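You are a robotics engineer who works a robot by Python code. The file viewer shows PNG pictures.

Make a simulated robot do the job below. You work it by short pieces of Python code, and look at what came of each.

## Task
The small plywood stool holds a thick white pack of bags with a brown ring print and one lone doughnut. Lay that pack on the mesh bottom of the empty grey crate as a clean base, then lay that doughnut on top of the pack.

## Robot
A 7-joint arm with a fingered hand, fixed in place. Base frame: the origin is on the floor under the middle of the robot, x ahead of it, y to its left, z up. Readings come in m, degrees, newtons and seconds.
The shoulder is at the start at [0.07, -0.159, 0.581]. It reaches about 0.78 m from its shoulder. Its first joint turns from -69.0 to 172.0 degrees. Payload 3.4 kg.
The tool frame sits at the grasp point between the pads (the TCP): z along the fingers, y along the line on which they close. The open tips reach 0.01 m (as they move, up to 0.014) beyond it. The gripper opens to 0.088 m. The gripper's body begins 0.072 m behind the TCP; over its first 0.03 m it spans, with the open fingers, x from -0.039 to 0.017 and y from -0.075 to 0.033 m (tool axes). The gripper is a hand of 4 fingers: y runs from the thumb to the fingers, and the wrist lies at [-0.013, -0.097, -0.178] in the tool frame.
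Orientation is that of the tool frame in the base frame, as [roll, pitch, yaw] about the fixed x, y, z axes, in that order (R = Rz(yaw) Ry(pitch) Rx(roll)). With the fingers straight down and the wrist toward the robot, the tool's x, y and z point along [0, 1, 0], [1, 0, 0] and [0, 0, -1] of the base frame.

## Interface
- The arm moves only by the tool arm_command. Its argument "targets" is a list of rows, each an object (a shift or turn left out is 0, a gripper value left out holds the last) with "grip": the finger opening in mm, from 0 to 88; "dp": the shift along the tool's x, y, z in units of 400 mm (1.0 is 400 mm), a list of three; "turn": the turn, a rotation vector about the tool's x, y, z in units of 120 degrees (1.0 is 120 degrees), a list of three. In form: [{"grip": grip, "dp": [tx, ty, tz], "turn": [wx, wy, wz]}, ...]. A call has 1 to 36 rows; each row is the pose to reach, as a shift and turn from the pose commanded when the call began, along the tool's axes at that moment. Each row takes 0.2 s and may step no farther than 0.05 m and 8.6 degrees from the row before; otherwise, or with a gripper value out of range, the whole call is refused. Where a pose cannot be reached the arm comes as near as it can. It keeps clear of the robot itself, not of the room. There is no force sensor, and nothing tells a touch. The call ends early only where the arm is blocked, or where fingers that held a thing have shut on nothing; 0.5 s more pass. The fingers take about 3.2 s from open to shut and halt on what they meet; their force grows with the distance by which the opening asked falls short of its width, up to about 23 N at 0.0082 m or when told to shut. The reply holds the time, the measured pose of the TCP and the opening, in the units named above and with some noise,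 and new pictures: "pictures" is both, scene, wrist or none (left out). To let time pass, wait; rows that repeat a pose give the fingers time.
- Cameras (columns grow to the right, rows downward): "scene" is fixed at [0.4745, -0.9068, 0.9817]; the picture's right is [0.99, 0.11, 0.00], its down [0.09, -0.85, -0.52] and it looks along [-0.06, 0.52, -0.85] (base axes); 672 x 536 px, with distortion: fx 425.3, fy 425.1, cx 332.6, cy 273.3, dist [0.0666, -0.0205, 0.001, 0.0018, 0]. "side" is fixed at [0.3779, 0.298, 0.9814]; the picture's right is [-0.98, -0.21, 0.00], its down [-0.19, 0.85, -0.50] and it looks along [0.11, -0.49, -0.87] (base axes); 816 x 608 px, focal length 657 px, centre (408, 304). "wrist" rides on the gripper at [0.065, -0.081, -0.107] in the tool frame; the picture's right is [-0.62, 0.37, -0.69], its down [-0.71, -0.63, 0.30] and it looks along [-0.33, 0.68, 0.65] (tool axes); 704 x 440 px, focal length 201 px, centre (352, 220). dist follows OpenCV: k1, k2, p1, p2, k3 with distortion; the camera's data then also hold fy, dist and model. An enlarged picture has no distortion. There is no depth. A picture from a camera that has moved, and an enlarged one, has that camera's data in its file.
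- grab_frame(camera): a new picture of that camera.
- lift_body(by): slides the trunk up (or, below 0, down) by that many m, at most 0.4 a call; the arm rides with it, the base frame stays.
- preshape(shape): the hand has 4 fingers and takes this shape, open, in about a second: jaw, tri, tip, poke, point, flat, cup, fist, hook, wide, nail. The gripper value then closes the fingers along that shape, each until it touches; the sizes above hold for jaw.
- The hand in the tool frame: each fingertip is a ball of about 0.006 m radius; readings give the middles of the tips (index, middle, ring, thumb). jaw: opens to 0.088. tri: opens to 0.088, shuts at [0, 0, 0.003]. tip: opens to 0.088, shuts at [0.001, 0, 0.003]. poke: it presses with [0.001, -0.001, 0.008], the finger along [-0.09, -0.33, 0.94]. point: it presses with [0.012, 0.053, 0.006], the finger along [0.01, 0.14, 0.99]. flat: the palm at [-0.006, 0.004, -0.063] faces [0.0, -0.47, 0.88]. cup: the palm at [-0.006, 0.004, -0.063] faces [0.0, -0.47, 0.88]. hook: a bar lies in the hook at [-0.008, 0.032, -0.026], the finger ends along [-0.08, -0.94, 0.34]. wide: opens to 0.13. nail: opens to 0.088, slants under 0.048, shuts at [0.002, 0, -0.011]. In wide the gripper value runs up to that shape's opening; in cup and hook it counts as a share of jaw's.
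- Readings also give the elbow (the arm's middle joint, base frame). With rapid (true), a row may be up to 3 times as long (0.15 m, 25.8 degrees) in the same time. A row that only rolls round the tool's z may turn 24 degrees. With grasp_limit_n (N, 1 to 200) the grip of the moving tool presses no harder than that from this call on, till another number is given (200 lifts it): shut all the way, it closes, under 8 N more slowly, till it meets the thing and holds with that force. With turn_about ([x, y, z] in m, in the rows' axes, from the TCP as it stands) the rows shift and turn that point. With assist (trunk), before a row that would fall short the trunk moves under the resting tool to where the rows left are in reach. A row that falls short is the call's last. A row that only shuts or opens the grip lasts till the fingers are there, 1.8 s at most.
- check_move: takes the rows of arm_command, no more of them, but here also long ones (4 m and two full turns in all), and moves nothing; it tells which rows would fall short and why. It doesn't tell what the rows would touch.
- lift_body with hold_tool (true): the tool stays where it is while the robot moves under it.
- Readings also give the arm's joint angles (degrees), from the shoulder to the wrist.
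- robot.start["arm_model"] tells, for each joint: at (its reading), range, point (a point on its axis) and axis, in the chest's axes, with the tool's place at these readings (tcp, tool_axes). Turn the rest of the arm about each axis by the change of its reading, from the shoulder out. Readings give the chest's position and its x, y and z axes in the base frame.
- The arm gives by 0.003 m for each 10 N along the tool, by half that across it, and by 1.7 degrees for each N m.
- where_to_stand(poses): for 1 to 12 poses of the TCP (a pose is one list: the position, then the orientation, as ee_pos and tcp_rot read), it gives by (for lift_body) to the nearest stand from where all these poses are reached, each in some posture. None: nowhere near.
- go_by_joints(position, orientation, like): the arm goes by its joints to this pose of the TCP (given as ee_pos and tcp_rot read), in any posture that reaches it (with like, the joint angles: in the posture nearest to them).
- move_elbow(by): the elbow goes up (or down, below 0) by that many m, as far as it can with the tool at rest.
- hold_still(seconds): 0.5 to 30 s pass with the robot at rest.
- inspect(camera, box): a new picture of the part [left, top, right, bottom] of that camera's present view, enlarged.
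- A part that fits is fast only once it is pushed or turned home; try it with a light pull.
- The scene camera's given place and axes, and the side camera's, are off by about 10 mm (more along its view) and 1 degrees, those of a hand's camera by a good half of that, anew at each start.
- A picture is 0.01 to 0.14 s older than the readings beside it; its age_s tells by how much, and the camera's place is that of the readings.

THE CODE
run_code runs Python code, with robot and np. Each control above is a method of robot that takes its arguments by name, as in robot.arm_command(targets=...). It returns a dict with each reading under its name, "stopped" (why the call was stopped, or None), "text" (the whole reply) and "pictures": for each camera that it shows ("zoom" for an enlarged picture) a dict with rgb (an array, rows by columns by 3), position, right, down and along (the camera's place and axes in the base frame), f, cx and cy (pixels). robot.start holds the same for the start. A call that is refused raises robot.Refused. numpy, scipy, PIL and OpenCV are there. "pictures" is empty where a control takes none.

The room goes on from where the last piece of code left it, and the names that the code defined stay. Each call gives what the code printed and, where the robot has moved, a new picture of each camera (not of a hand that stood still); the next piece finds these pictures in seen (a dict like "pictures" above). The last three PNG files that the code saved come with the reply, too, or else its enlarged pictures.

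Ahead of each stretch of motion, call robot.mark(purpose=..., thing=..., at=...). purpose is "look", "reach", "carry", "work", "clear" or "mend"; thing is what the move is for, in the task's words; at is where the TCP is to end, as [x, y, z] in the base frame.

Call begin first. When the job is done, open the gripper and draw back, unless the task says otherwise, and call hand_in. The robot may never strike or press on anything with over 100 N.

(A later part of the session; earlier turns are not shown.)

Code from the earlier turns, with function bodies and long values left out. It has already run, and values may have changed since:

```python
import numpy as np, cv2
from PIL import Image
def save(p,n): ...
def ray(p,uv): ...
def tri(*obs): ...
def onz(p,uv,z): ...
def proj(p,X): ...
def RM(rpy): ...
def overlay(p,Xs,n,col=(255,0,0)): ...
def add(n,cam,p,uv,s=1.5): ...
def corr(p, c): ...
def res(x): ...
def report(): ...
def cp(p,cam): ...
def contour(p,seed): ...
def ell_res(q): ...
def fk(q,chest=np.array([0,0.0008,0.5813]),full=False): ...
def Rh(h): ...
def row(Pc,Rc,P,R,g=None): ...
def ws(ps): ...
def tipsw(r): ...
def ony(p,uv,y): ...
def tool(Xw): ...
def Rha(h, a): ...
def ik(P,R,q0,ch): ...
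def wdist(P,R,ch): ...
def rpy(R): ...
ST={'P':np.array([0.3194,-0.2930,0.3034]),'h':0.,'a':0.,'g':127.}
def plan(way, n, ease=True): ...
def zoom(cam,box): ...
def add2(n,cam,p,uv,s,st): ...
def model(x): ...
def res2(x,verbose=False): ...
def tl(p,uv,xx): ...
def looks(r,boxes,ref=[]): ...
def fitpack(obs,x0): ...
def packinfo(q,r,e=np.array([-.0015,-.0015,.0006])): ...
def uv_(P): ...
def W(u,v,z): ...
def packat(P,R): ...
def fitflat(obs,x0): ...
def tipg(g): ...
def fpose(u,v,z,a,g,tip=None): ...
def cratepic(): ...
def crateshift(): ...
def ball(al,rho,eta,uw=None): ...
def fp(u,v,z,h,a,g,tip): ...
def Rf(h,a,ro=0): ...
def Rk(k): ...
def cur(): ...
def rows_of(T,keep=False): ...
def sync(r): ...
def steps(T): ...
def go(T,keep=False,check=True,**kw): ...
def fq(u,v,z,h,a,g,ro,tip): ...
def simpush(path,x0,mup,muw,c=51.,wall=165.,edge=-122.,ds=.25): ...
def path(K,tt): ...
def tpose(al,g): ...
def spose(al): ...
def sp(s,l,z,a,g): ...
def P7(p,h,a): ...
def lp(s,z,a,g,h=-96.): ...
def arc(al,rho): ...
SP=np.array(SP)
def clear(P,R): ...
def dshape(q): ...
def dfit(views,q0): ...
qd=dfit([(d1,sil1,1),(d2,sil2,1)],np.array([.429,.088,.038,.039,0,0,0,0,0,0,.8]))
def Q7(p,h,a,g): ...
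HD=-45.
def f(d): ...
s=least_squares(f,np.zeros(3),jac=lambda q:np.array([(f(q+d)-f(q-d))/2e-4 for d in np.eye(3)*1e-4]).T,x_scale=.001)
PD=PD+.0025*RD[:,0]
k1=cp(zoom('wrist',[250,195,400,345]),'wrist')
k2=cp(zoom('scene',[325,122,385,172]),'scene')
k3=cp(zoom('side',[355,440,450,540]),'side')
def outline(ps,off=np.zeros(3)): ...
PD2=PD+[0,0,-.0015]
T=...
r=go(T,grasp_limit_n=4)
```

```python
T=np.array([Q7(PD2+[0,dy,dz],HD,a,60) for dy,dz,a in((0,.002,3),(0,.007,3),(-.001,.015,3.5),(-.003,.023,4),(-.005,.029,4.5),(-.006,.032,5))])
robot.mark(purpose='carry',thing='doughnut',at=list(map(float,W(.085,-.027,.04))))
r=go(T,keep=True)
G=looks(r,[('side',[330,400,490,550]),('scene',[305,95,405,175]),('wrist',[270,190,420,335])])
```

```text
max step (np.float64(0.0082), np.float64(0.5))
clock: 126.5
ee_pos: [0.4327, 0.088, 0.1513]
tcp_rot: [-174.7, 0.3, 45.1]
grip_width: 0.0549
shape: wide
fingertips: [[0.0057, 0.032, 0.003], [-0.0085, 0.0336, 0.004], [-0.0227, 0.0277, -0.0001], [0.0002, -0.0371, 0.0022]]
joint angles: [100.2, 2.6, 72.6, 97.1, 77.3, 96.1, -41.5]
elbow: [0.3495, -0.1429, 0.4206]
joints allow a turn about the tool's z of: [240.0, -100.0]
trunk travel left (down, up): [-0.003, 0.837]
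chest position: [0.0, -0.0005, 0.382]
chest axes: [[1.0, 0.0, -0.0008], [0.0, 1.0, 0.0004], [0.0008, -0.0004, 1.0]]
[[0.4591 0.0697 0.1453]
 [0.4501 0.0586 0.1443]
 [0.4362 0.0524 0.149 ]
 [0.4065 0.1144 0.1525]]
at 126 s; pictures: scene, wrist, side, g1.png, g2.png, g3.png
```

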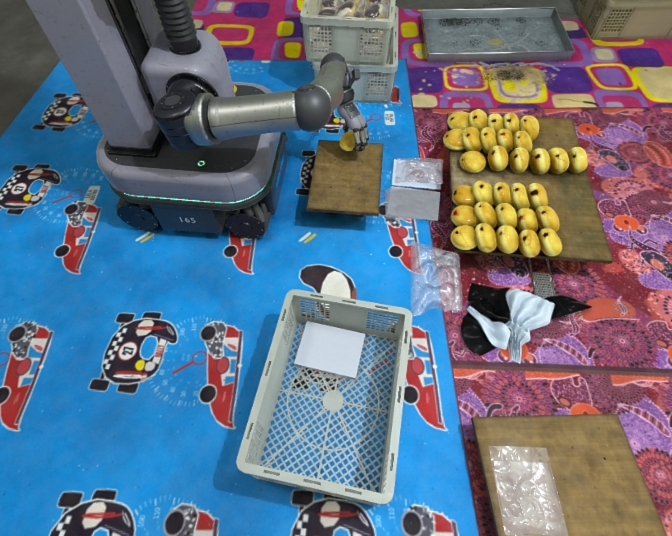

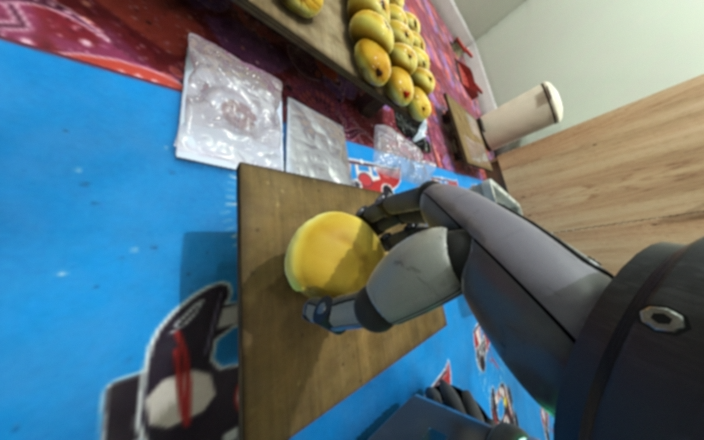

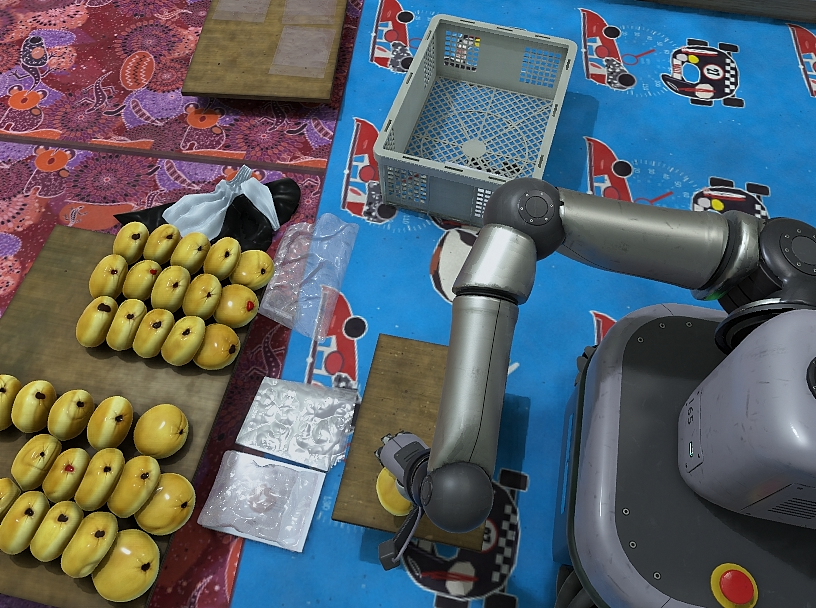

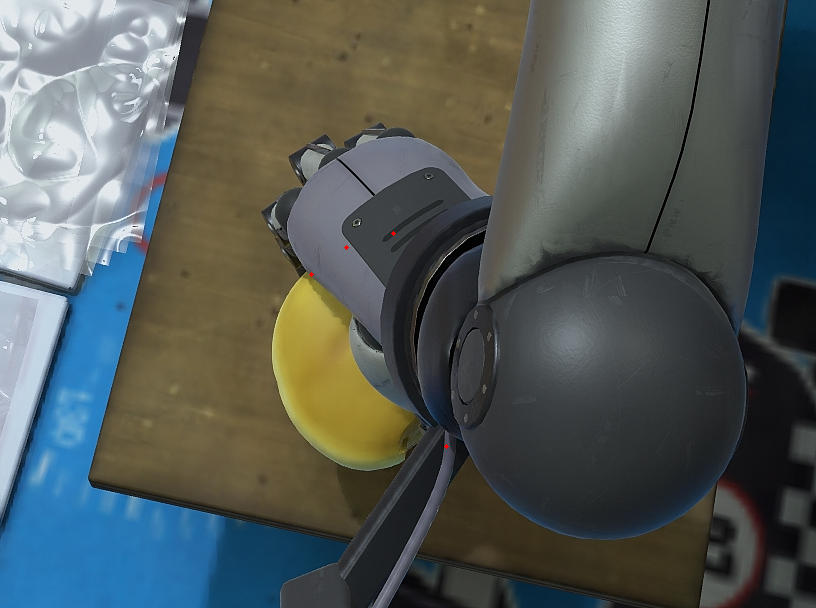

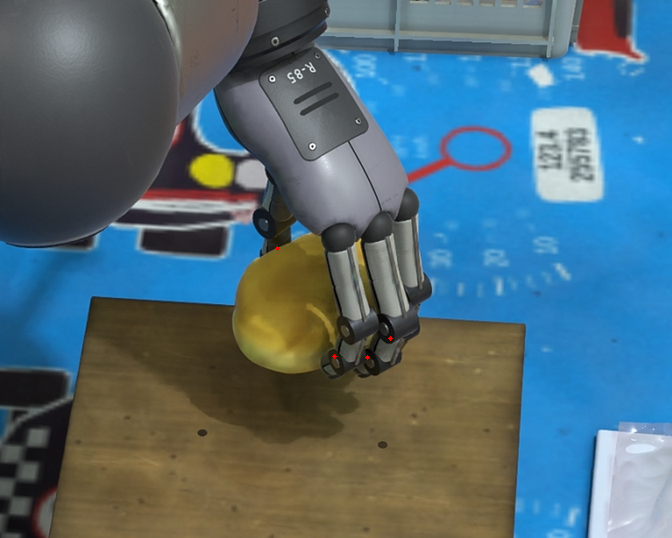

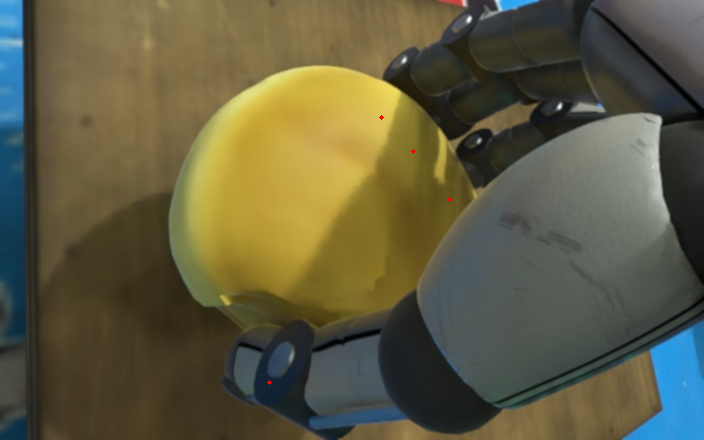

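```python
Gp=G[2]
T=plan([([.431,-.07,.185],-64,10,60)],9)
r=go(T,keep=True)
G=looks(r,[('side',[340,290,500,440]),('scene',[300,135,400,215]),('wrist',[270,190,420,335])])
```

```text
max step (np.float64(0.0244), np.float64(3.0))
clock: 128.8
ee_pos: [0.4315, -0.0706, 0.1801]
tcp_rot: [-169.6, 0.6, 25.9]
grip_width: 0.0548
shape: wide
fingertips: [[0.0057, 0.032, 0.003], [-0.0086, 0.0323, 0.0045], [-0.0227, 0.0277, -0.0001], [0.0002, -0.0371, 0.0022]]
joint angles: [105.8, 33.7, 71.8, 115.5, 82.6, 98.0, -36.5]
elbow: [0.3113, -0.2913, 0.4394]
joints allow a turn about the tool's z of: [240.0, -110.0]
trunk travel left (down, up): [-0.003, 0.837]
chest position: [0.0, -0.0008, 0.3819]
chest axes: [[1.0, 0.0, -0.0007], [0.0, 1.0, 0.0009], [0.0007, -0.0009, 1.0]]
[[ 0.4501 -0.096   0.1713]
 [ 0.4372 -0.1023  0.1699]
 [ 0.4229 -0.1051  0.1754]
 [ 0.4156 -0.0373  0.1846]]
at 129 s; pictures: scene, wrist, side, g1.png, g2.png, g3.png
```

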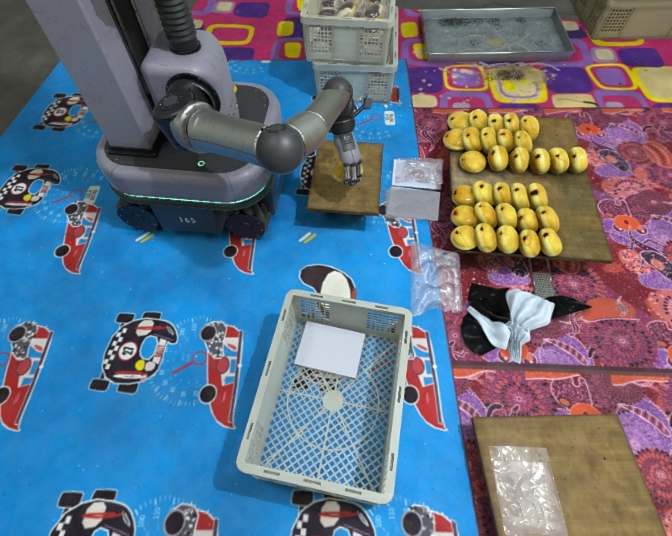

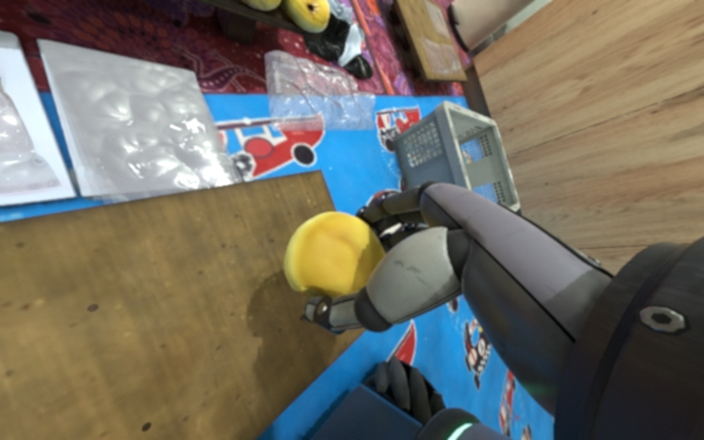

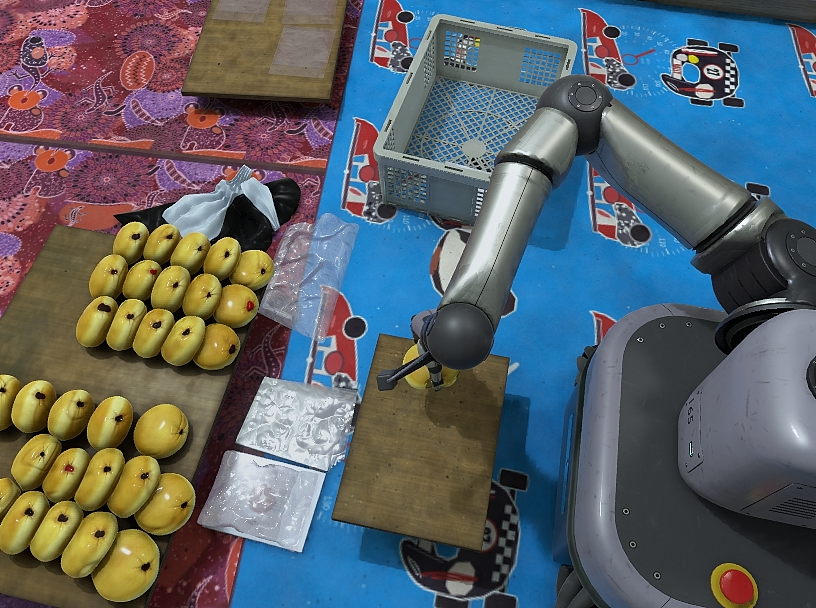

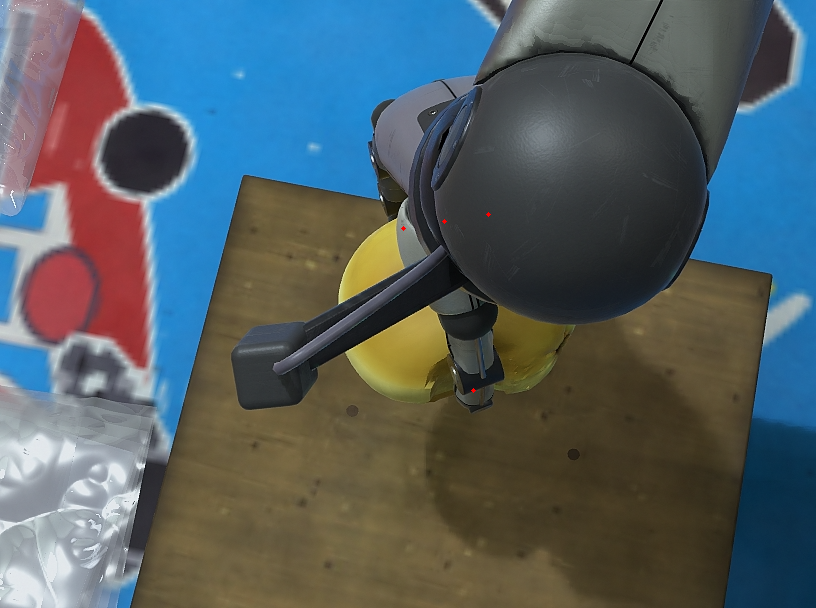

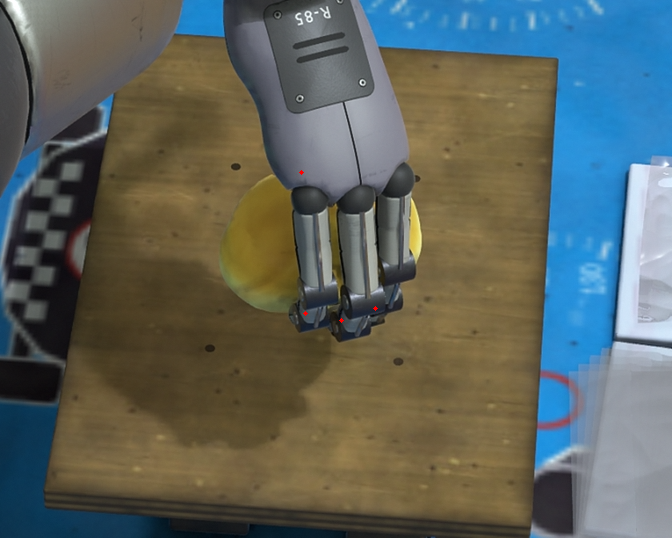

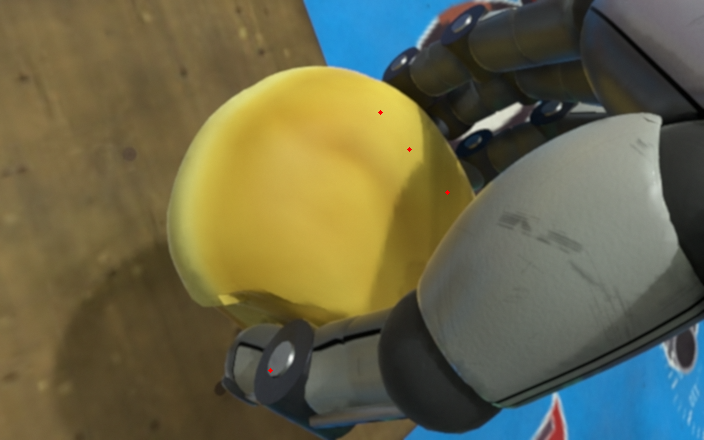

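```python
print(ST)
print(cur())
for h in [-120,-128,-132,-135]:
    for a in [10,13,15,17]:
        P=W(0.085,-0.027,0.044)
        R=Rf(h,a,0)
        print(h,a,np.round(P,4),clear(P,R),round(wdist(P,R,0.38),3))
```

```text
{'P': array([ 0.431, -0.07 ,  0.185]), 'h': np.float64(-64.0), 'a': np.float64(10.0), 'g': np.float64(60.0), 'R': array([[-0.8829,  0.4695, -0.0007],
       [ 0.4695,  0.8829,  0.0024],
       [ 0.0017,  0.0017, -1.    ]]), 'ro': 0}
[  0.431  -0.07    0.185 -64.     10.     60.      0.   ]
-120 10 [ 0.4266 -0.5202  0.044 ] (np.float64(0.012280805711366501), 27) 0.503
-120 13 [ 0.4266 -0.5202  0.044 ] (np.float64(0.014131441460475411), 5) 0.504
-120 15 [ 0.4266 -0.5202  0.044 ] (np.float64(0.014563620174689743), 5) 0.504
-120 17 [ 0.4266 -0.5202  0.044 ] (np.float64(0.015056029502630667), 5) 0.505
-128 10 [ 0.4266 -0.5202  0.044 ] (np.float64(0.011756106502709392), 27) 0.512
-128 13 [ 0.4266 -0.5202  0.044 ] (np.float64(0.01606430655559718), 27) 0.511
-128 15 [ 0.4266 -0.5202  0.044 ] (np.float64(0.018100119077374778), 5) 0.511
-128 17 [ 0.4266 -0.5202  0.044 ] (np.float64(0.018557303231990153), 5) 0.511
-132 10 [ 0.4266 -0.5202  0.044 ] (np.float64(0.011933727908742644), 27) 0.516
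-132 13 [ 0.4266 -0.5202  0.044 ] (np.float64(0.01604404405067228), 27) 0.515
-132 15 [ 0.4266 -0.5202  0.044 ] (np.float64(0.01884201175478703), 27) 0.514
-132 17 [ 0.4266 -0.5202  0.044 ] (np.float64(0.02064457365828152), 5) 0.513
-135 10 [ 0.4266 -0.5202  0.044 ] (np.float64(0.01225908789678948), 27) 0.519
-135 13 [ 0.4266 -0.5202  0.044 ] (np.float64(0.016207793230736428), 27) 0.517
-135 15 [ 0.4266 -0.5202  0.044 ] (np.float64(0.01889574948907488), 27) 0.516
-135 17 [ 0.4266 -0.5202  0.044 ] (np.float64(0.02162522000753831), 27) 0.515
at 129 s; pictures: none, as the robot has not moved
```

```python
Pend=W(0.087,-0.028,0.070)
K=[Q7([0.431,-0.13,0.200],-71,10.5,60),Q7([0.430,-0.30,0.222],-98,12,60),Q7([0.427,-0.47,0.215],-124,14.3,60),Q7(W(0.085,-0.027,0.170),-130,15,60),Q7(W(0.0855,-0.027,0.100),-130,15,60),Q7(W(0.086,-0.0275,0.070),-130,15,60)]
T=plan([(k[:3],k[3],k[4],k[5]) for k in K],34)
T=np.c_[T,np.zeros(len(T))]
print(steps(T))
for k in T:
    R=Rf(k[3],k[4],0)
    print(np.round(k,3),np.round(uv_(k[:3]),3),np.round(clear(k[:3],R),3),round(wdist(k[:3],R,0.38),3))
print(robot.check_move(targets=rows_of(T,True))['text'])
```

```text
(np.float64(0.0239), np.float64(3.7))
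[  0.431  -0.077   0.187 -64.72   10.055  60.      0.   ] [ 0.527 -0.069  0.187] [ 0.281 33.   ] 0.349
[  0.431  -0.085   0.189 -65.623  10.123  60.      0.   ] [ 0.518 -0.069  0.189] [ 0.273 33.   ] 0.346
[  0.431  -0.095   0.192 -66.718  10.204  60.      0.   ] [ 0.509 -0.068  0.192] [ 0.263 33.   ] 0.344
[  0.431  -0.106   0.195 -68.021  10.298  60.      0.   ] [ 0.497 -0.066  0.195] [ 0.252 33.   ] 0.342
[  0.431  -0.119   0.198 -69.553  10.404  60.      0.   ] [ 0.485 -0.065  0.198] [ 0.24 33.  ] 0.34
[  0.431  -0.133   0.2   -71.34   10.522  60.      0.   ] [ 0.471 -0.064  0.2  ] [ 0.227 33.   ] 0.339
[  0.431  -0.148   0.203 -73.409  10.648  60.      0.   ] [ 0.456 -0.062  0.203] [ 0.213 33.   ] 0.338
[  0.431  -0.164   0.206 -75.76   10.781  60.      0.   ] [ 0.44  -0.06   0.206] [ 0.198 33.   ] 0.338
[  0.431  -0.181   0.209 -78.385  10.921  60.      0.   ] [ 0.423 -0.059  0.209] [ 0.182 33.   ] 0.338
[  0.431  -0.199   0.212 -81.26   11.068  60.      0.   ] [ 0.405 -0.057  0.212] [ 0.167 33.   ] 0.34
[  0.431  -0.217   0.215 -84.353  11.224  60.      0.   ] [ 0.387 -0.055  0.215] [ 0.15 33.  ] 0.343
[  0.431  -0.237   0.218 -87.619  11.391  60.      0.   ] [ 0.367 -0.053  0.218] [ 0.134 33.   ] 0.347
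[  0.43   -0.257   0.22  -91.     11.573  60.      0.   ] [ 0.347 -0.051  0.22 ] [ 0.118 33.   ] 0.352
[  0.43   -0.278   0.221 -94.431  11.771  60.      0.   ] [ 0.327 -0.049  0.221] [ 0.103 33.   ] 0.359
[  0.43   -0.299   0.222 -97.84   11.989  60.      0.   ] [ 0.305 -0.047  0.222] [ 0.087 31.   ] 0.366
[   0.43    -0.321    0.222 -101.299   12.238   60.       0.   ] [ 0.283 -0.045  0.222] [ 0.072 31.   ] 0.375
[   0.429   -0.344    0.222 -104.897   12.52    60.       0.   ] [ 0.261 -0.043  0.222] [ 0.06 31.  ] 0.385
[   0.429   -0.366    0.221 -108.535   12.824   60.       0.   ] [ 0.238 -0.041  0.221] [ 0.054 31.   ] 0.396
[   0.428   -0.389    0.22  -112.111   13.14    60.       0.   ] [ 0.216 -0.039  0.22 ] [ 0.053 33.   ] 0.408
[   0.428   -0.411    0.219 -115.528   13.456   60.       0.   ] [ 0.194 -0.037  0.219] [ 0.053 33.   ] 0.421
[   0.428   -0.432    0.218 -118.698   13.761   60.       0.   ] [ 0.173 -0.035  0.218] [ 0.058 33.   ] 0.434
[   0.427   -0.452    0.217 -121.547   14.045   60.       0.   ] [ 0.153 -0.034  0.217] [ 0.064 33.   ] 0.447
[   0.427   -0.47     0.215 -124.016   14.302   60.       0.   ] [ 0.135 -0.032  0.215] [ 0.063 33.   ] 0.459
[   0.427   -0.49     0.207 -126.466   14.577   60.       0.   ] [ 0.115 -0.03   0.207] [ 0.057 33.   ] 0.472
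[   0.427   -0.509    0.192 -128.664   14.837   60.       0.   ] [ 0.097 -0.028  0.192] [ 0.047 33.   ] 0.485
[   0.427   -0.519    0.176 -129.892   14.987   60.       0.   ] [ 0.086 -0.027  0.176] [ 0.04 33.  ] 0.492
[   0.427   -0.52     0.16  -130.      15.      60.       0.   ] [ 0.085 -0.027  0.16 ] [0.032 5.   ] 0.494
[   0.427   -0.52     0.143 -130.      15.      60.       0.   ] [ 0.085 -0.027  0.143] [0.022 5.   ] 0.495
[   0.427   -0.52     0.126 -130.      15.      60.       0.   ] [ 0.085 -0.027  0.126] [0.019 5.   ] 0.496
[   0.427   -0.52     0.111 -130.      15.      60.       0.   ] [ 0.085 -0.027  0.111] [0.019 5.   ] 0.498
[   0.427   -0.52     0.098 -130.      15.      60.       0.   ] [ 0.086 -0.027  0.098] [0.019 5.   ] 0.5
[   0.427   -0.52     0.087 -130.      15.      60.       0.   ] [ 0.086 -0.027  0.087] [0.018 5.   ] 0.502
[   0.426   -0.519    0.077 -130.      15.      60.       0.   ] [ 0.086 -0.027  0.077] [0.018 5.   ] 0.503
[   0.426   -0.519    0.07  -130.      15.      60.       0.   ] [ 0.086 -0.028  0.07 ] [0.018 5.   ] 0.505
every row is in reach
fingertips at the last pose, as now bent (base frame): [[0.411, -0.546, 0.055], [0.4, -0.537, 0.054], [0.391, -0.526, 0.059], [0.449, -0.492, 0.073]]
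at 129 s; pictures: scene, wrist, side
```

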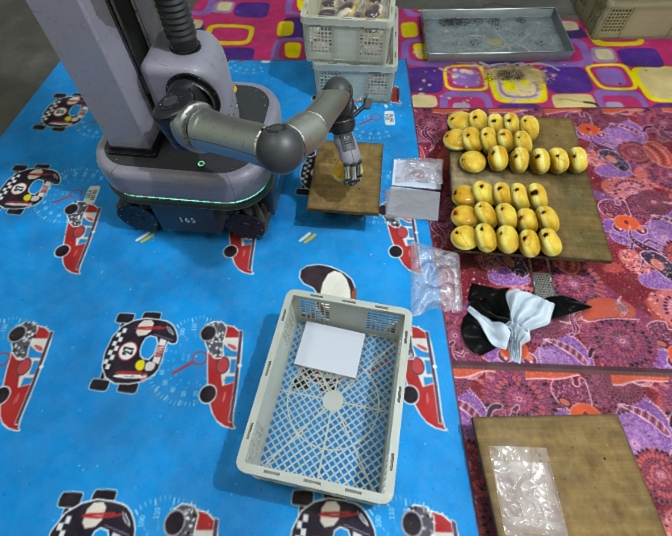

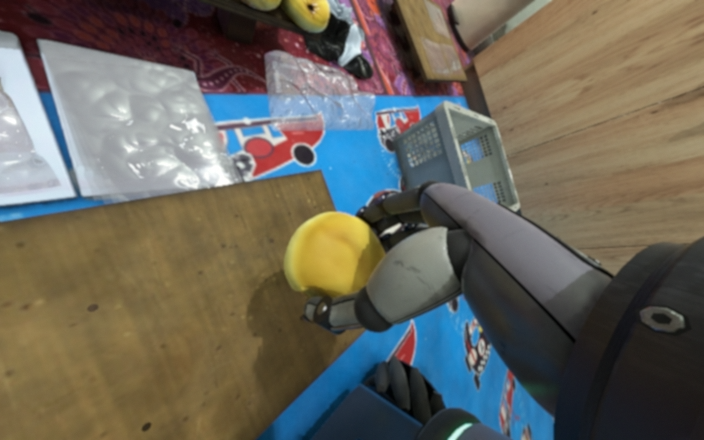

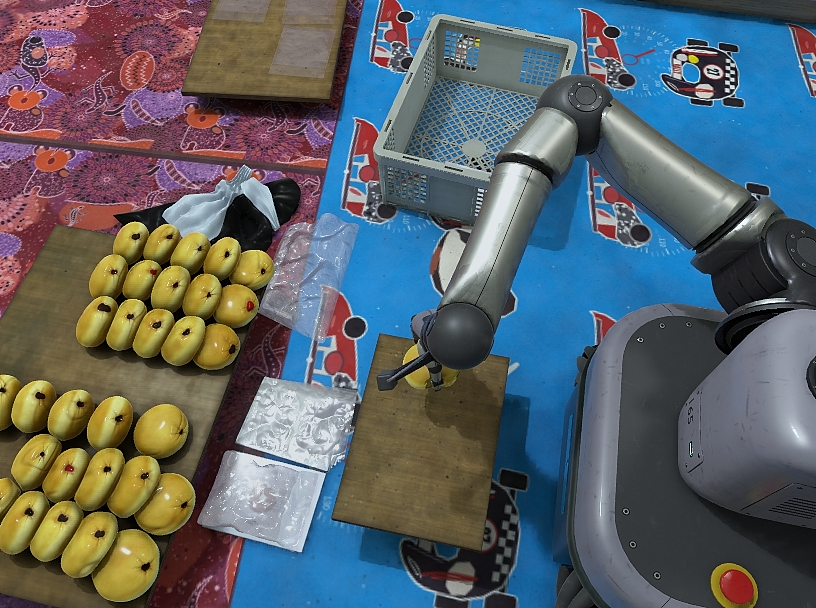

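```python
robot.mark(purpose='carry',thing='doughnut',at=[float(x) for x in W(0.087,-0.028,0.045)])
r=go(T,keep=True)
o=looks(r,[('scene',[275,275,405,405]),('wrist',[200,120,500,400]),('side',[380,80,560,240])])
```

```text
max step (np.float64(0.0239), np.float64(3.7))
clock: 136.1
ee_pos: [0.4269, -0.5194, 0.0658]
tcp_rot: [-165.3, 0.3, -39.7]
grip_width: 0.0548
shape: wide
fingertips: [[0.0057, 0.032, 0.003], [-0.0086, 0.0323, 0.0045], [-0.0227, 0.0277, -0.0001], [0.0002, -0.0371, 0.0022]]
joint angles: [95.2, 71.2, 58.5, 67.7, 83.7, 79.7, -51.3]
elbow: [0.1837, -0.4148, 0.3741]
joints allow a turn about the tool's z of: [40.0, -90.0]
trunk travel left (down, up): [-0.003, 0.837]
chest position: [0.0, -0.0014, 0.3814]
chest axes: [[1.0, 0.0, -0.0005], [0.0, 1.0, 0.002], [0.0005, -0.002, 1.0]]
[[ 0.412  -0.5462  0.0547]
 [ 0.401  -0.537   0.0533]
 [ 0.3923 -0.5255  0.059 ]
 [ 0.4504 -0.4915  0.0731]]
at 136 s; pictures: scene, wrist, side, g1.png, g2.png, g3.png
```

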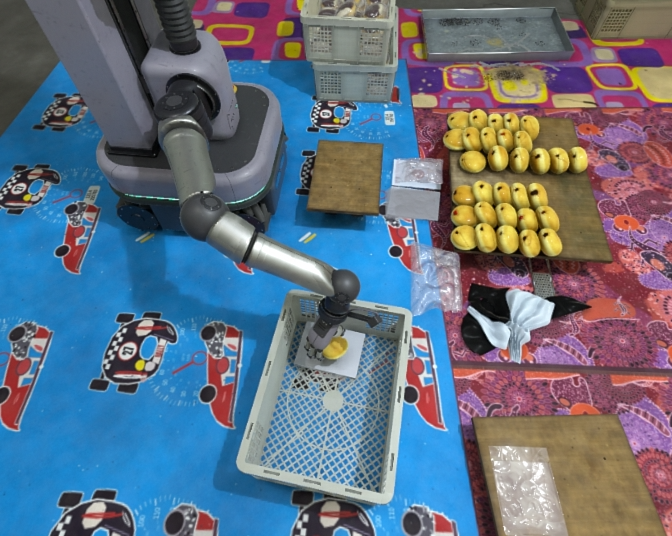

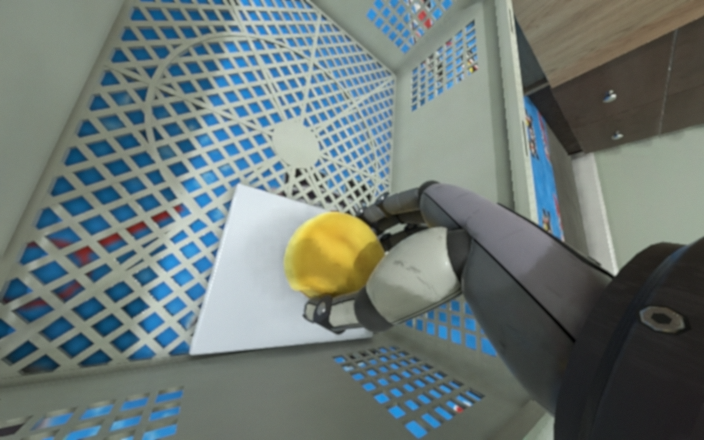

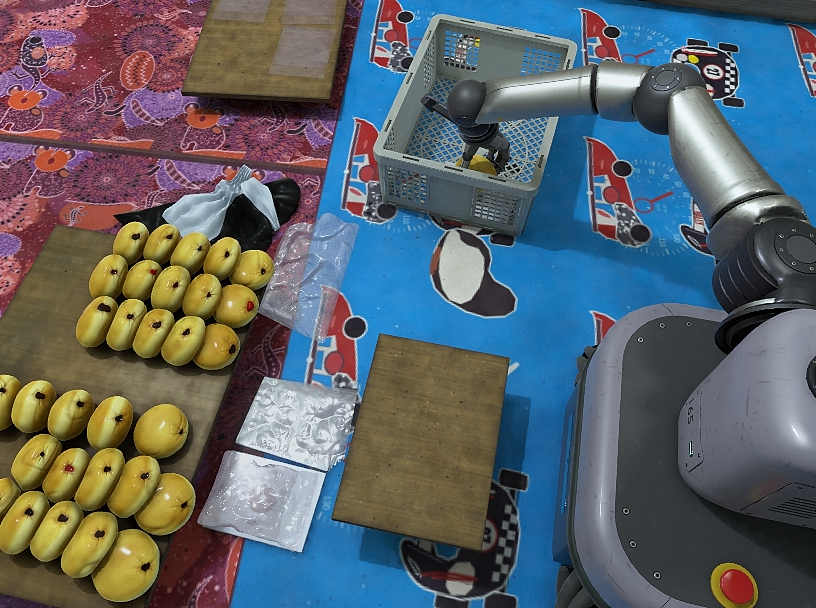

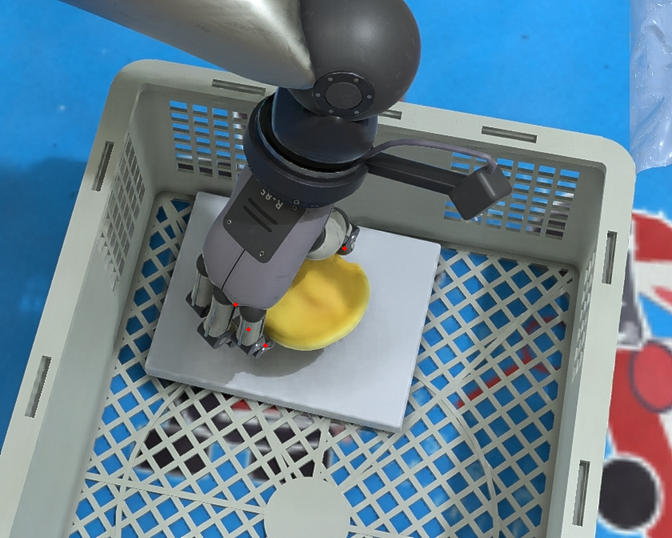

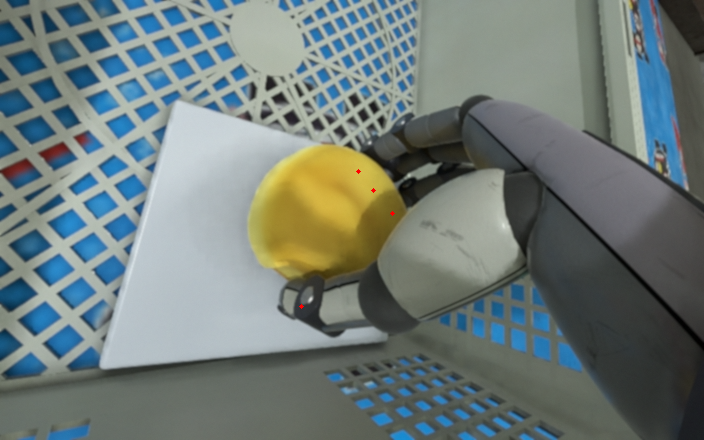

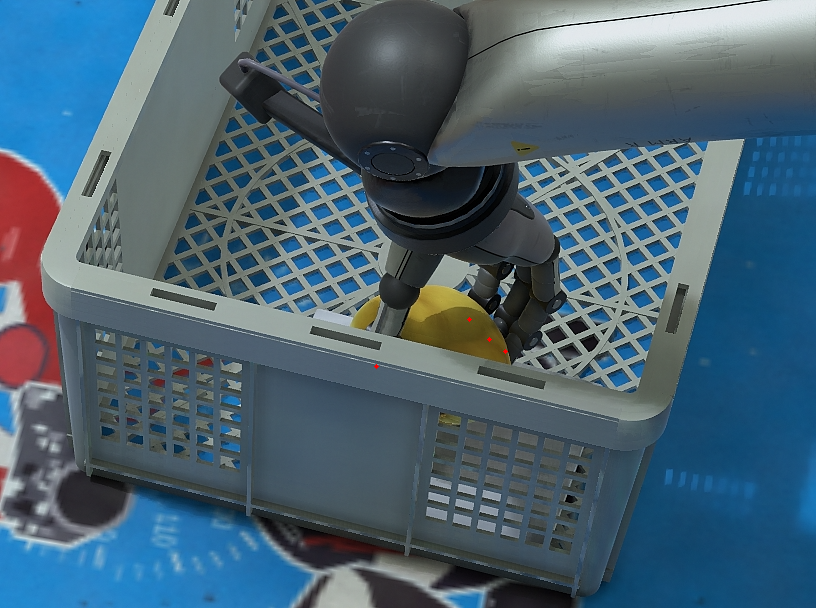

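```python
pw=o[1];ps=o[0]
for z in [0.015,0.02,0.025]:
    c=[onz(pw,px,z) for px in [(177,100),(101,367),(387,342)]]
    s=[onz(ps,px,z) for px in [(402,427),(440,244),(198,193),(146,369)]]
    print(z,np.round([uv_(x) for x in c],4).tolist(),np.linalg.norm(c[0]-c[1]),np.linalg.norm(c[2]-c[1]))
    print('   ',np.round([uv_(x) for x in s],4).tolist())
for z in [0.06,0.065,0.07]:
    print(z,uv_(onz(pw,(328,214),z)),uv_(onz(ps,(311,299),z)))
for a in [11,12,13,15]:
  for u in [0.086,0.089,0.092]:
    print(a,u,clear(W(u,-0.029,0.044),Rf(-130,a,0)))
print(SP[5],SP[27])
```

```text
0.015 [[0.0342, 0.0443, 0.015], [0.1497, 0.048, 0.015], [0.156, -0.1035, 0.015]] 0.11554128342038246 0.15166868029854116
    [[0.0408, 0.0427, 0.015], [0.1556, 0.0449, 0.015], [0.1589, -0.1048, 0.015], [0.0443, -0.1074, 0.015]]
0.02 [[0.0358, 0.0446, 0.02], [0.1478, 0.0482, 0.02], [0.154, -0.0989, 0.02]] 0.11214564676906918 0.1472112974962034
    [[0.0391, 0.0428, 0.02], [0.1533, 0.045, 0.02], [0.1566, -0.1039, 0.02], [0.0426, -0.1065, 0.02]]
0.025 [[0.0373, 0.0448, 0.025], [0.146, 0.0483, 0.025], [0.152, -0.0943, 0.025]] 0.10875001011775591 0.14275391469386567
    [[0.0374, 0.0429, 0.025], [0.1511, 0.0451, 0.025], [0.1543, -0.103, 0.025], [0.0409, -0.1056, 0.025]]
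0.06 [ 0.0812 -0.0211  0.06  ] [ 0.0875 -0.0192  0.06  ]
0.065 [ 0.0814 -0.0181  0.065 ] [ 0.0855 -0.0188  0.065 ]
0.07 [ 0.0817 -0.0151  0.07  ] [ 0.0834 -0.0183  0.07  ]
11 0.086 (np.float64(0.01219978070314859), 27)
11 0.089 (np.float64(0.009199780703148504), 27)
11 0.092 (np.float64(0.006199780703148529), 27)
12 0.086 (np.float64(0.01360386454455659), 27)
12 0.089 (np.float64(0.010603864544556503), 27)
12 0.092 (np.float64(0.0076038645445565285), 27)
13 0.086 (np.float64(0.015020073844647848), 27)
13 0.089 (np.float64(0.012020073844647735), 27)
13 0.092 (np.float64(0.00902007384464776), 27)
15 0.086 (np.float64(0.01788713969446623), 27)
15 0.089 (np.float64(0.014887139694466147), 27)
15 0.092 (np.float64(0.011887139694466172), 27)
[ 0.    -0.056  0.     0.01 ] [-0.0315 -0.0672 -0.0853  0.002 ]
at 136 s; pictures: none, as the robot has not moved
```

```python
Pd=W(0.089,-0.031,0.0465)
robot.mark(purpose='carry',thing='doughnut',at=[float(x) for x in Pd])
T=plan([(Pd,-130,14.5,60)],5);T=np.c_[T,np.zeros(len(T))]
r=go(T,keep=True)
o2=looks(r,[('scene',[290,305,375,385]),('wrist',[200,120,500,400]),('side',[420,100,540,220])])
```

```text
max step (np.float64(0.0065), np.float64(0.1))
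clock: 137.7
ee_pos: [0.422, -0.5169, 0.0445]
tcp_rot: [-165.9, 0.5, -39.8]
grip_width: 0.0548
shape: wide
fingertips: [[0.0057, 0.032, 0.003], [-0.0086, 0.0323, 0.0045], [-0.0227, 0.0277, -0.0001], [0.0002, -0.0371, 0.0022]]
joint angles: [92.2, 70.0, 57.3, 67.2, 84.3, 76.5, -49.7]
elbow: [0.1896, -0.4142, 0.3715]
joints allow a turn about the tool's z of: [40.0, -90.0]
trunk travel left (down, up): [-0.003, 0.837]
chest position: [0.0, -0.0014, 0.3814]
chest axes: [[1.0, 0.0, -0.0005], [0.0, 1.0, 0.002], [0.0005, -0.002, 1.0]]
[[ 0.4069 -0.5438  0.0337]
 [ 0.396  -0.5346  0.0323]
 [ 0.3873 -0.523   0.038 ]
 [ 0.4456 -0.489   0.0514]]
at 138 s; pictures: scene, wrist, side, g1.png, g2.png, g3.png
```

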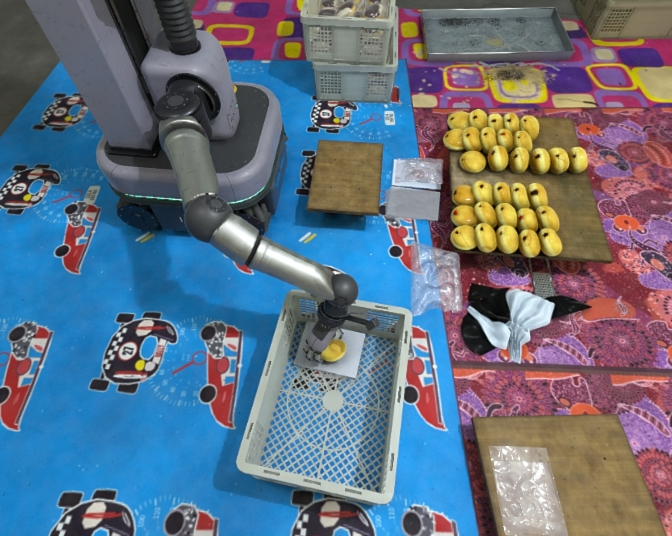

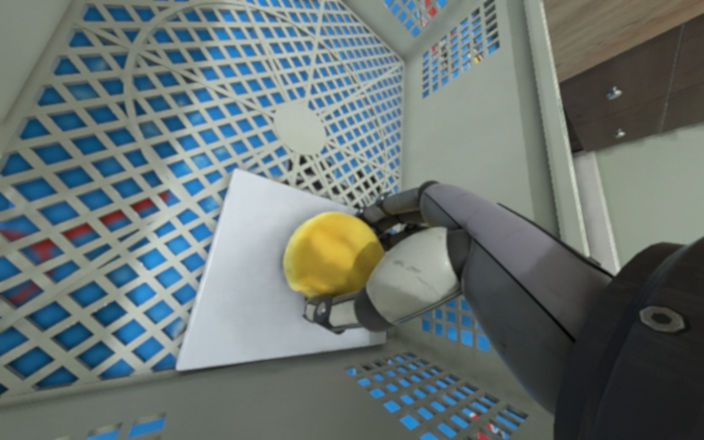

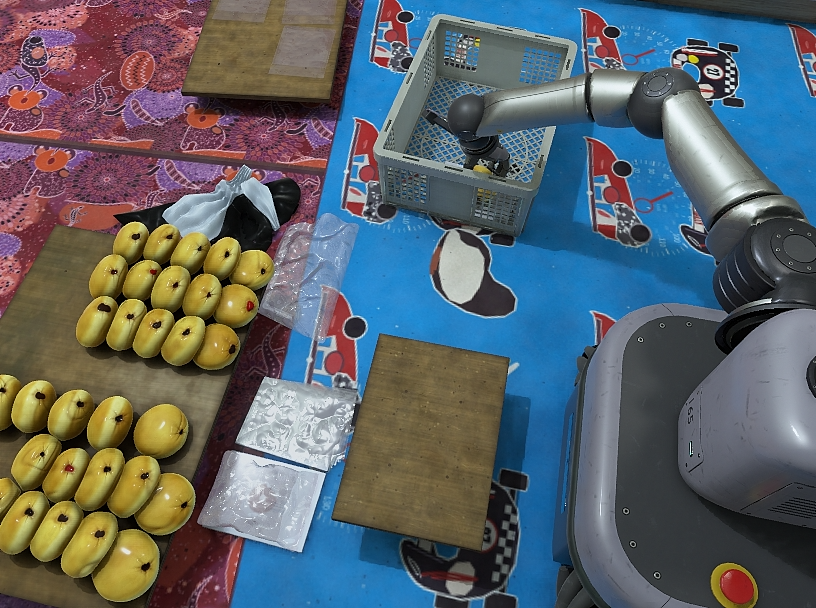

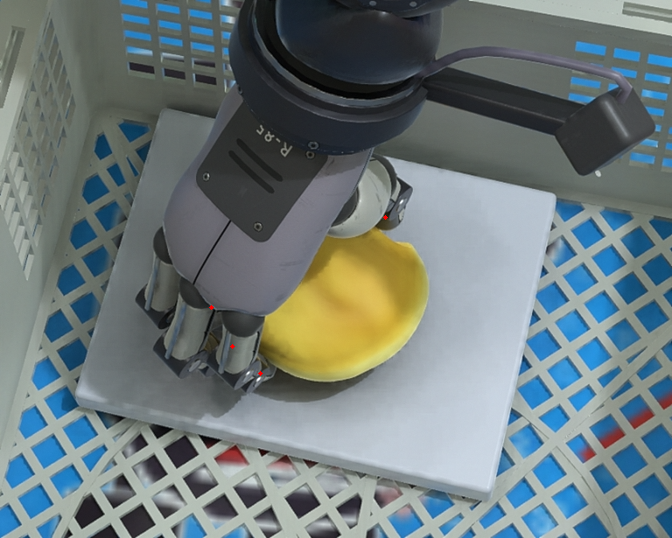

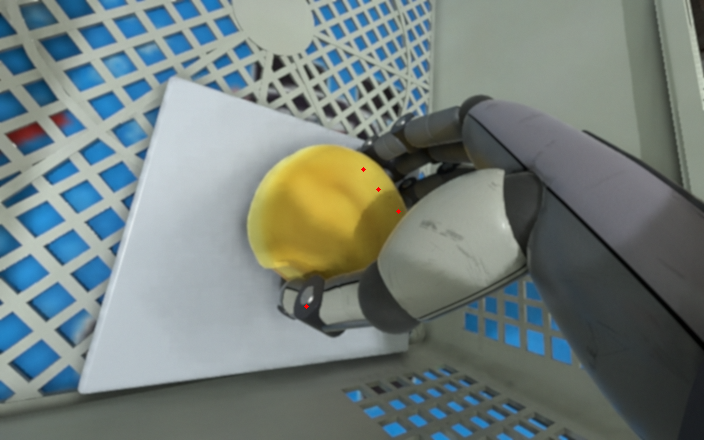

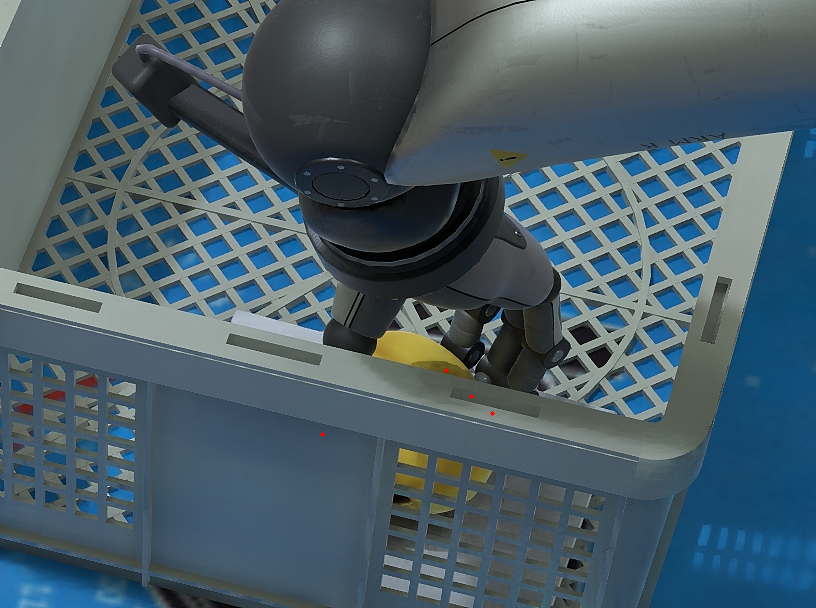

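```python
Pd=W(0.0895,-0.031,0.0435)
robot.mark(purpose='carry',thing='doughnut',at=[float(x) for x in Pd])
T=plan([(Pd,-130,14.3,60)],2);T=np.c_[T,np.zeros(len(T))]
r=go(T,keep=True)
Po=W(0.0895,-0.031,0.047)
robot.mark(purpose='clear',thing='doughnut',at=[float(x) for x in Po])
T=path([Q7(W(0.0895,-0.031,0.044),-130,14.3,72),Q7(Po,-130,14.3,96)],[3,8])
r=go(T)
o2=looks(r,[('scene',[290,305,375,385]),('wrist',[200,120,500,400]),('side',[420,100,540,220])])
```

```text
max step (np.float64(0.0015), np.float64(0.1))
clock: 138.3
ee_pos: [0.4219, -0.5159, 0.0394]
tcp_rot: [-166.0, 0.4, -39.7]
grip_width: 0.0548
shape: wide
fingertips: [[0.0057, 0.032, 0.003], [-0.0086, 0.0323, 0.0045], [-0.0227, 0.0277, -0.0001], [0.0002, -0.0371, 0.0022]]
joint angles: [91.9, 69.8, 57.2, 67.2, 84.3, 76.2, -49.4]
elbow: [0.1891, -0.409, 0.3675]
joints allow a turn about the tool's z of: [40.0, -90.0]
trunk travel left (down, up): [-0.003, 0.837]
chest position: [0.0, -0.0014, 0.3814]
chest axes: [[1.0, 0.0, -0.0005], [0.0, 1.0, 0.002], [0.0005, -0.002, 1.0]]
max step (np.float64(0.0008), np.float64(0.0))
clock: 141.9
ee_pos: [0.4229, -0.5161, 0.0429]
tcp_rot: [-165.9, 0.4, -39.7]
grip_width: 0.0946
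shape: wide
fingertips: [[0.0049, 0.05, 0.0019], [-0.0092, 0.0548, 0.0006], [-0.0221, 0.0549, -0.0023], [0.0, -0.0541, -0.0009]]
joint angles: [92.4, 70.0, 57.2, 67.4, 84.2, 76.6, -49.5]
elbow: [0.19, -0.4161, 0.3707]
joints allow a turn about the tool's z of: [40.0, -90.0]
trunk travel left (down, up): [-0.003, 0.837]
chest position: [0.0, -0.0013, 0.3814]
chest axes: [[1.0, 0.0, -0.0004], [0.0, 1.0, 0.0019], [0.0004, -0.0019, 1.0]]
[[ 0.3959 -0.5561  0.0288]
 [ 0.3819 -0.5509  0.029 ]
 [ 0.3715 -0.5433  0.0319]
 [ 0.4564 -0.476   0.057 ]]
at 142 s; pictures: scene, wrist, side, g1.png, g2.png, g3.png
```

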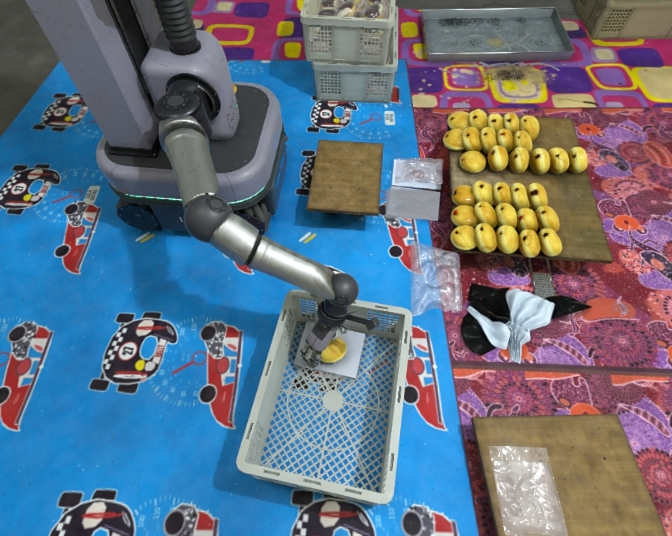

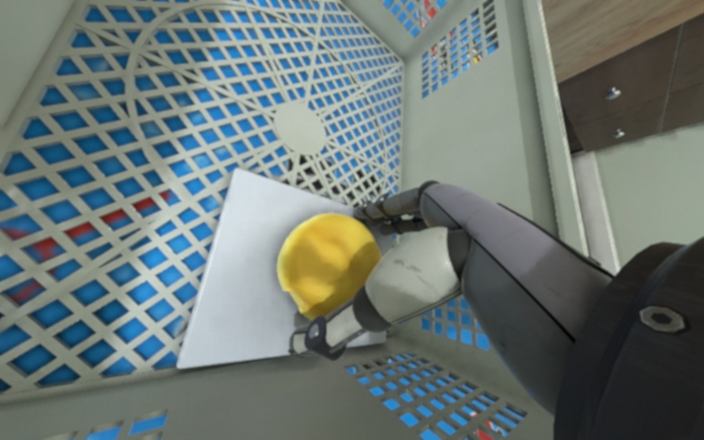

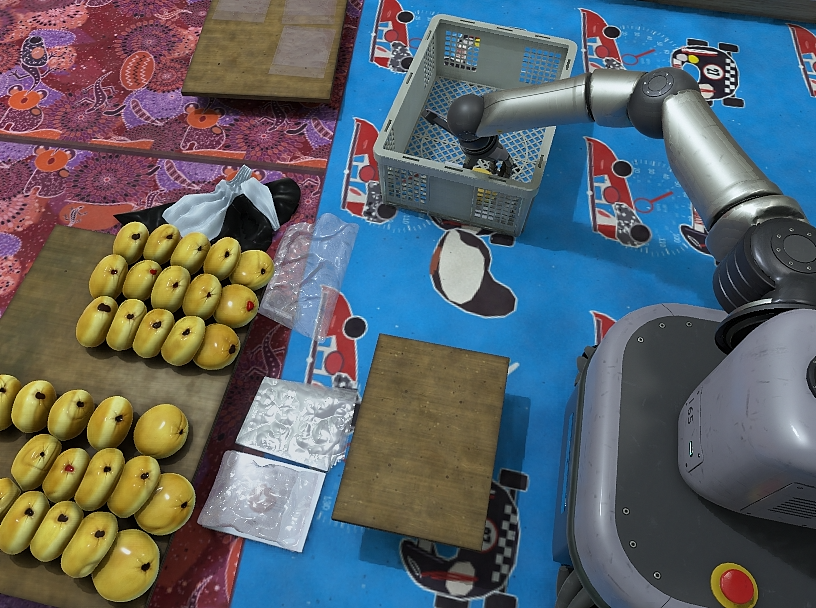

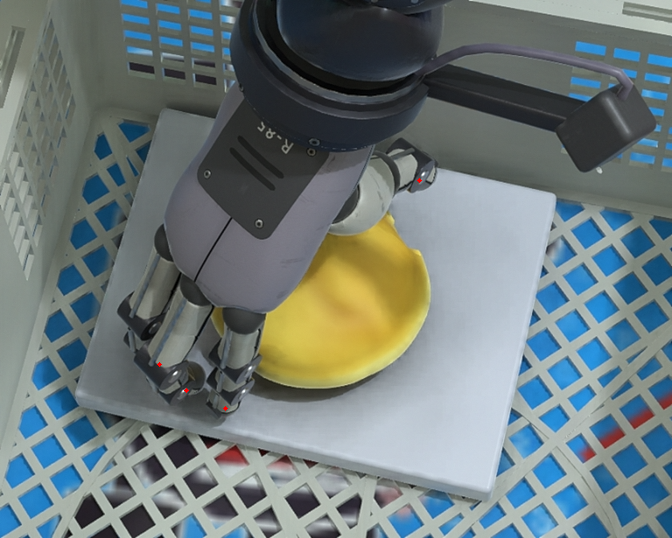

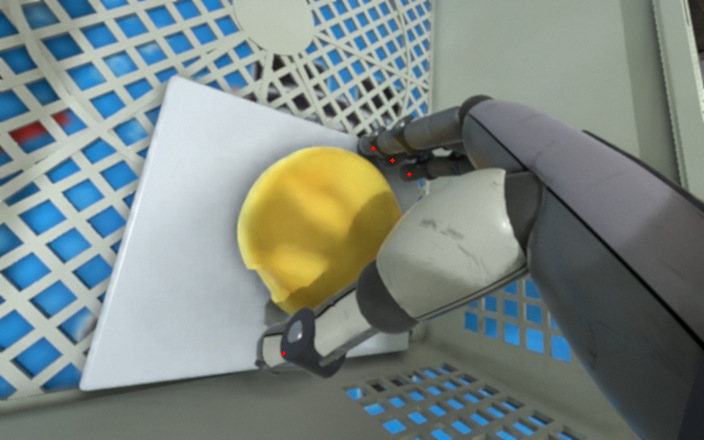

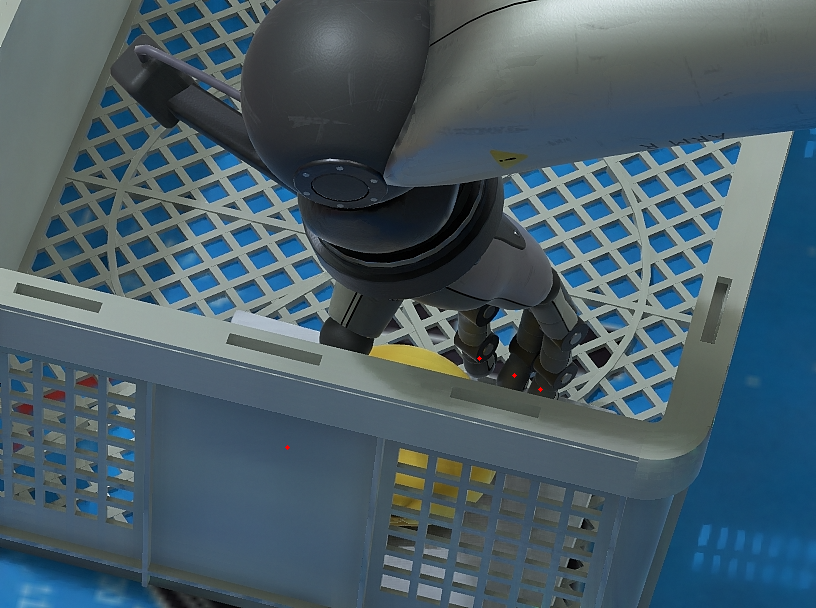

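```python
Pu=W(0.078,-0.031,0.27)
robot.mark(purpose='clear',thing='doughnut',at=[float(x) for x in Pu])
T=plan([(W(0.0885,-0.031,0.085),-130,14.3,96),(W(0.079,-0.031,0.14),-130,14.3,96),(Pu,-130,14.3,96)],12);T=np.c_[T,np.zeros(len(T))]
print([round(clear(k[:3],Rf(k[3],k[4],0))[0],3) for k in T])
r=go(T,keep=True)
p1=cp(zoom('scene',[285,305,375,385]),'scene');p2=zoom('wrist',[230,190,400,350]);p3=zoom('scene',[220,270,430,520])
from PIL import Image
for p,n in zip((p1,p2,p3),('g1.png','g2.png','g3.png')): Image.fromarray(np.asarray(p['rgb']).astype('uint8')).save(n)
try: print(crateshift())
except Exception as e: print(e)
```

```text
[np.float64(0.015), np.float64(0.015), np.float64(0.016), np.float64(0.02), np.float64(0.025), np.float64(0.033), np.float64(0.039), np.float64(0.055), np.float64(0.072), np.float64(0.088), np.float64(0.101), np.float64(0.109)]
max step (np.float64(0.0252), np.float64(0.0))
clock: 144.9
ee_pos: [0.4235, -0.5287, 0.266]
tcp_rot: [-165.9, 0.4, -39.7]
grip_width: 0.095
shape: wide
fingertips: [[0.0049, 0.05, 0.0019], [-0.0092, 0.0548, 0.0006], [-0.0221, 0.0549, -0.0023], [0.0, -0.0541, -0.0009]]
joint angles: [121.8, 74.2, 64.0, 69.3, 76.0, 109.6, -61.4]
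elbow: [0.1604, -0.4211, 0.4236]
joints allow a turn about the tool's z of: [40.0, -110.0]
trunk travel left (down, up): [-0.003, 0.837]
chest position: [-0.0001, -0.0014, 0.3814]
chest axes: [[1.0, 0.0, -0.0003], [0.0, 1.0, 0.002], [0.0003, -0.002, 1.0]]
crate shift (u,v) [array([-0.0173,  0.0019]), array([-0.0188,  0.0022])]
[-0.018   0.0021]
at 145 s; pictures: scene, wrist, side, g1.png, g2.png, g3.png
```

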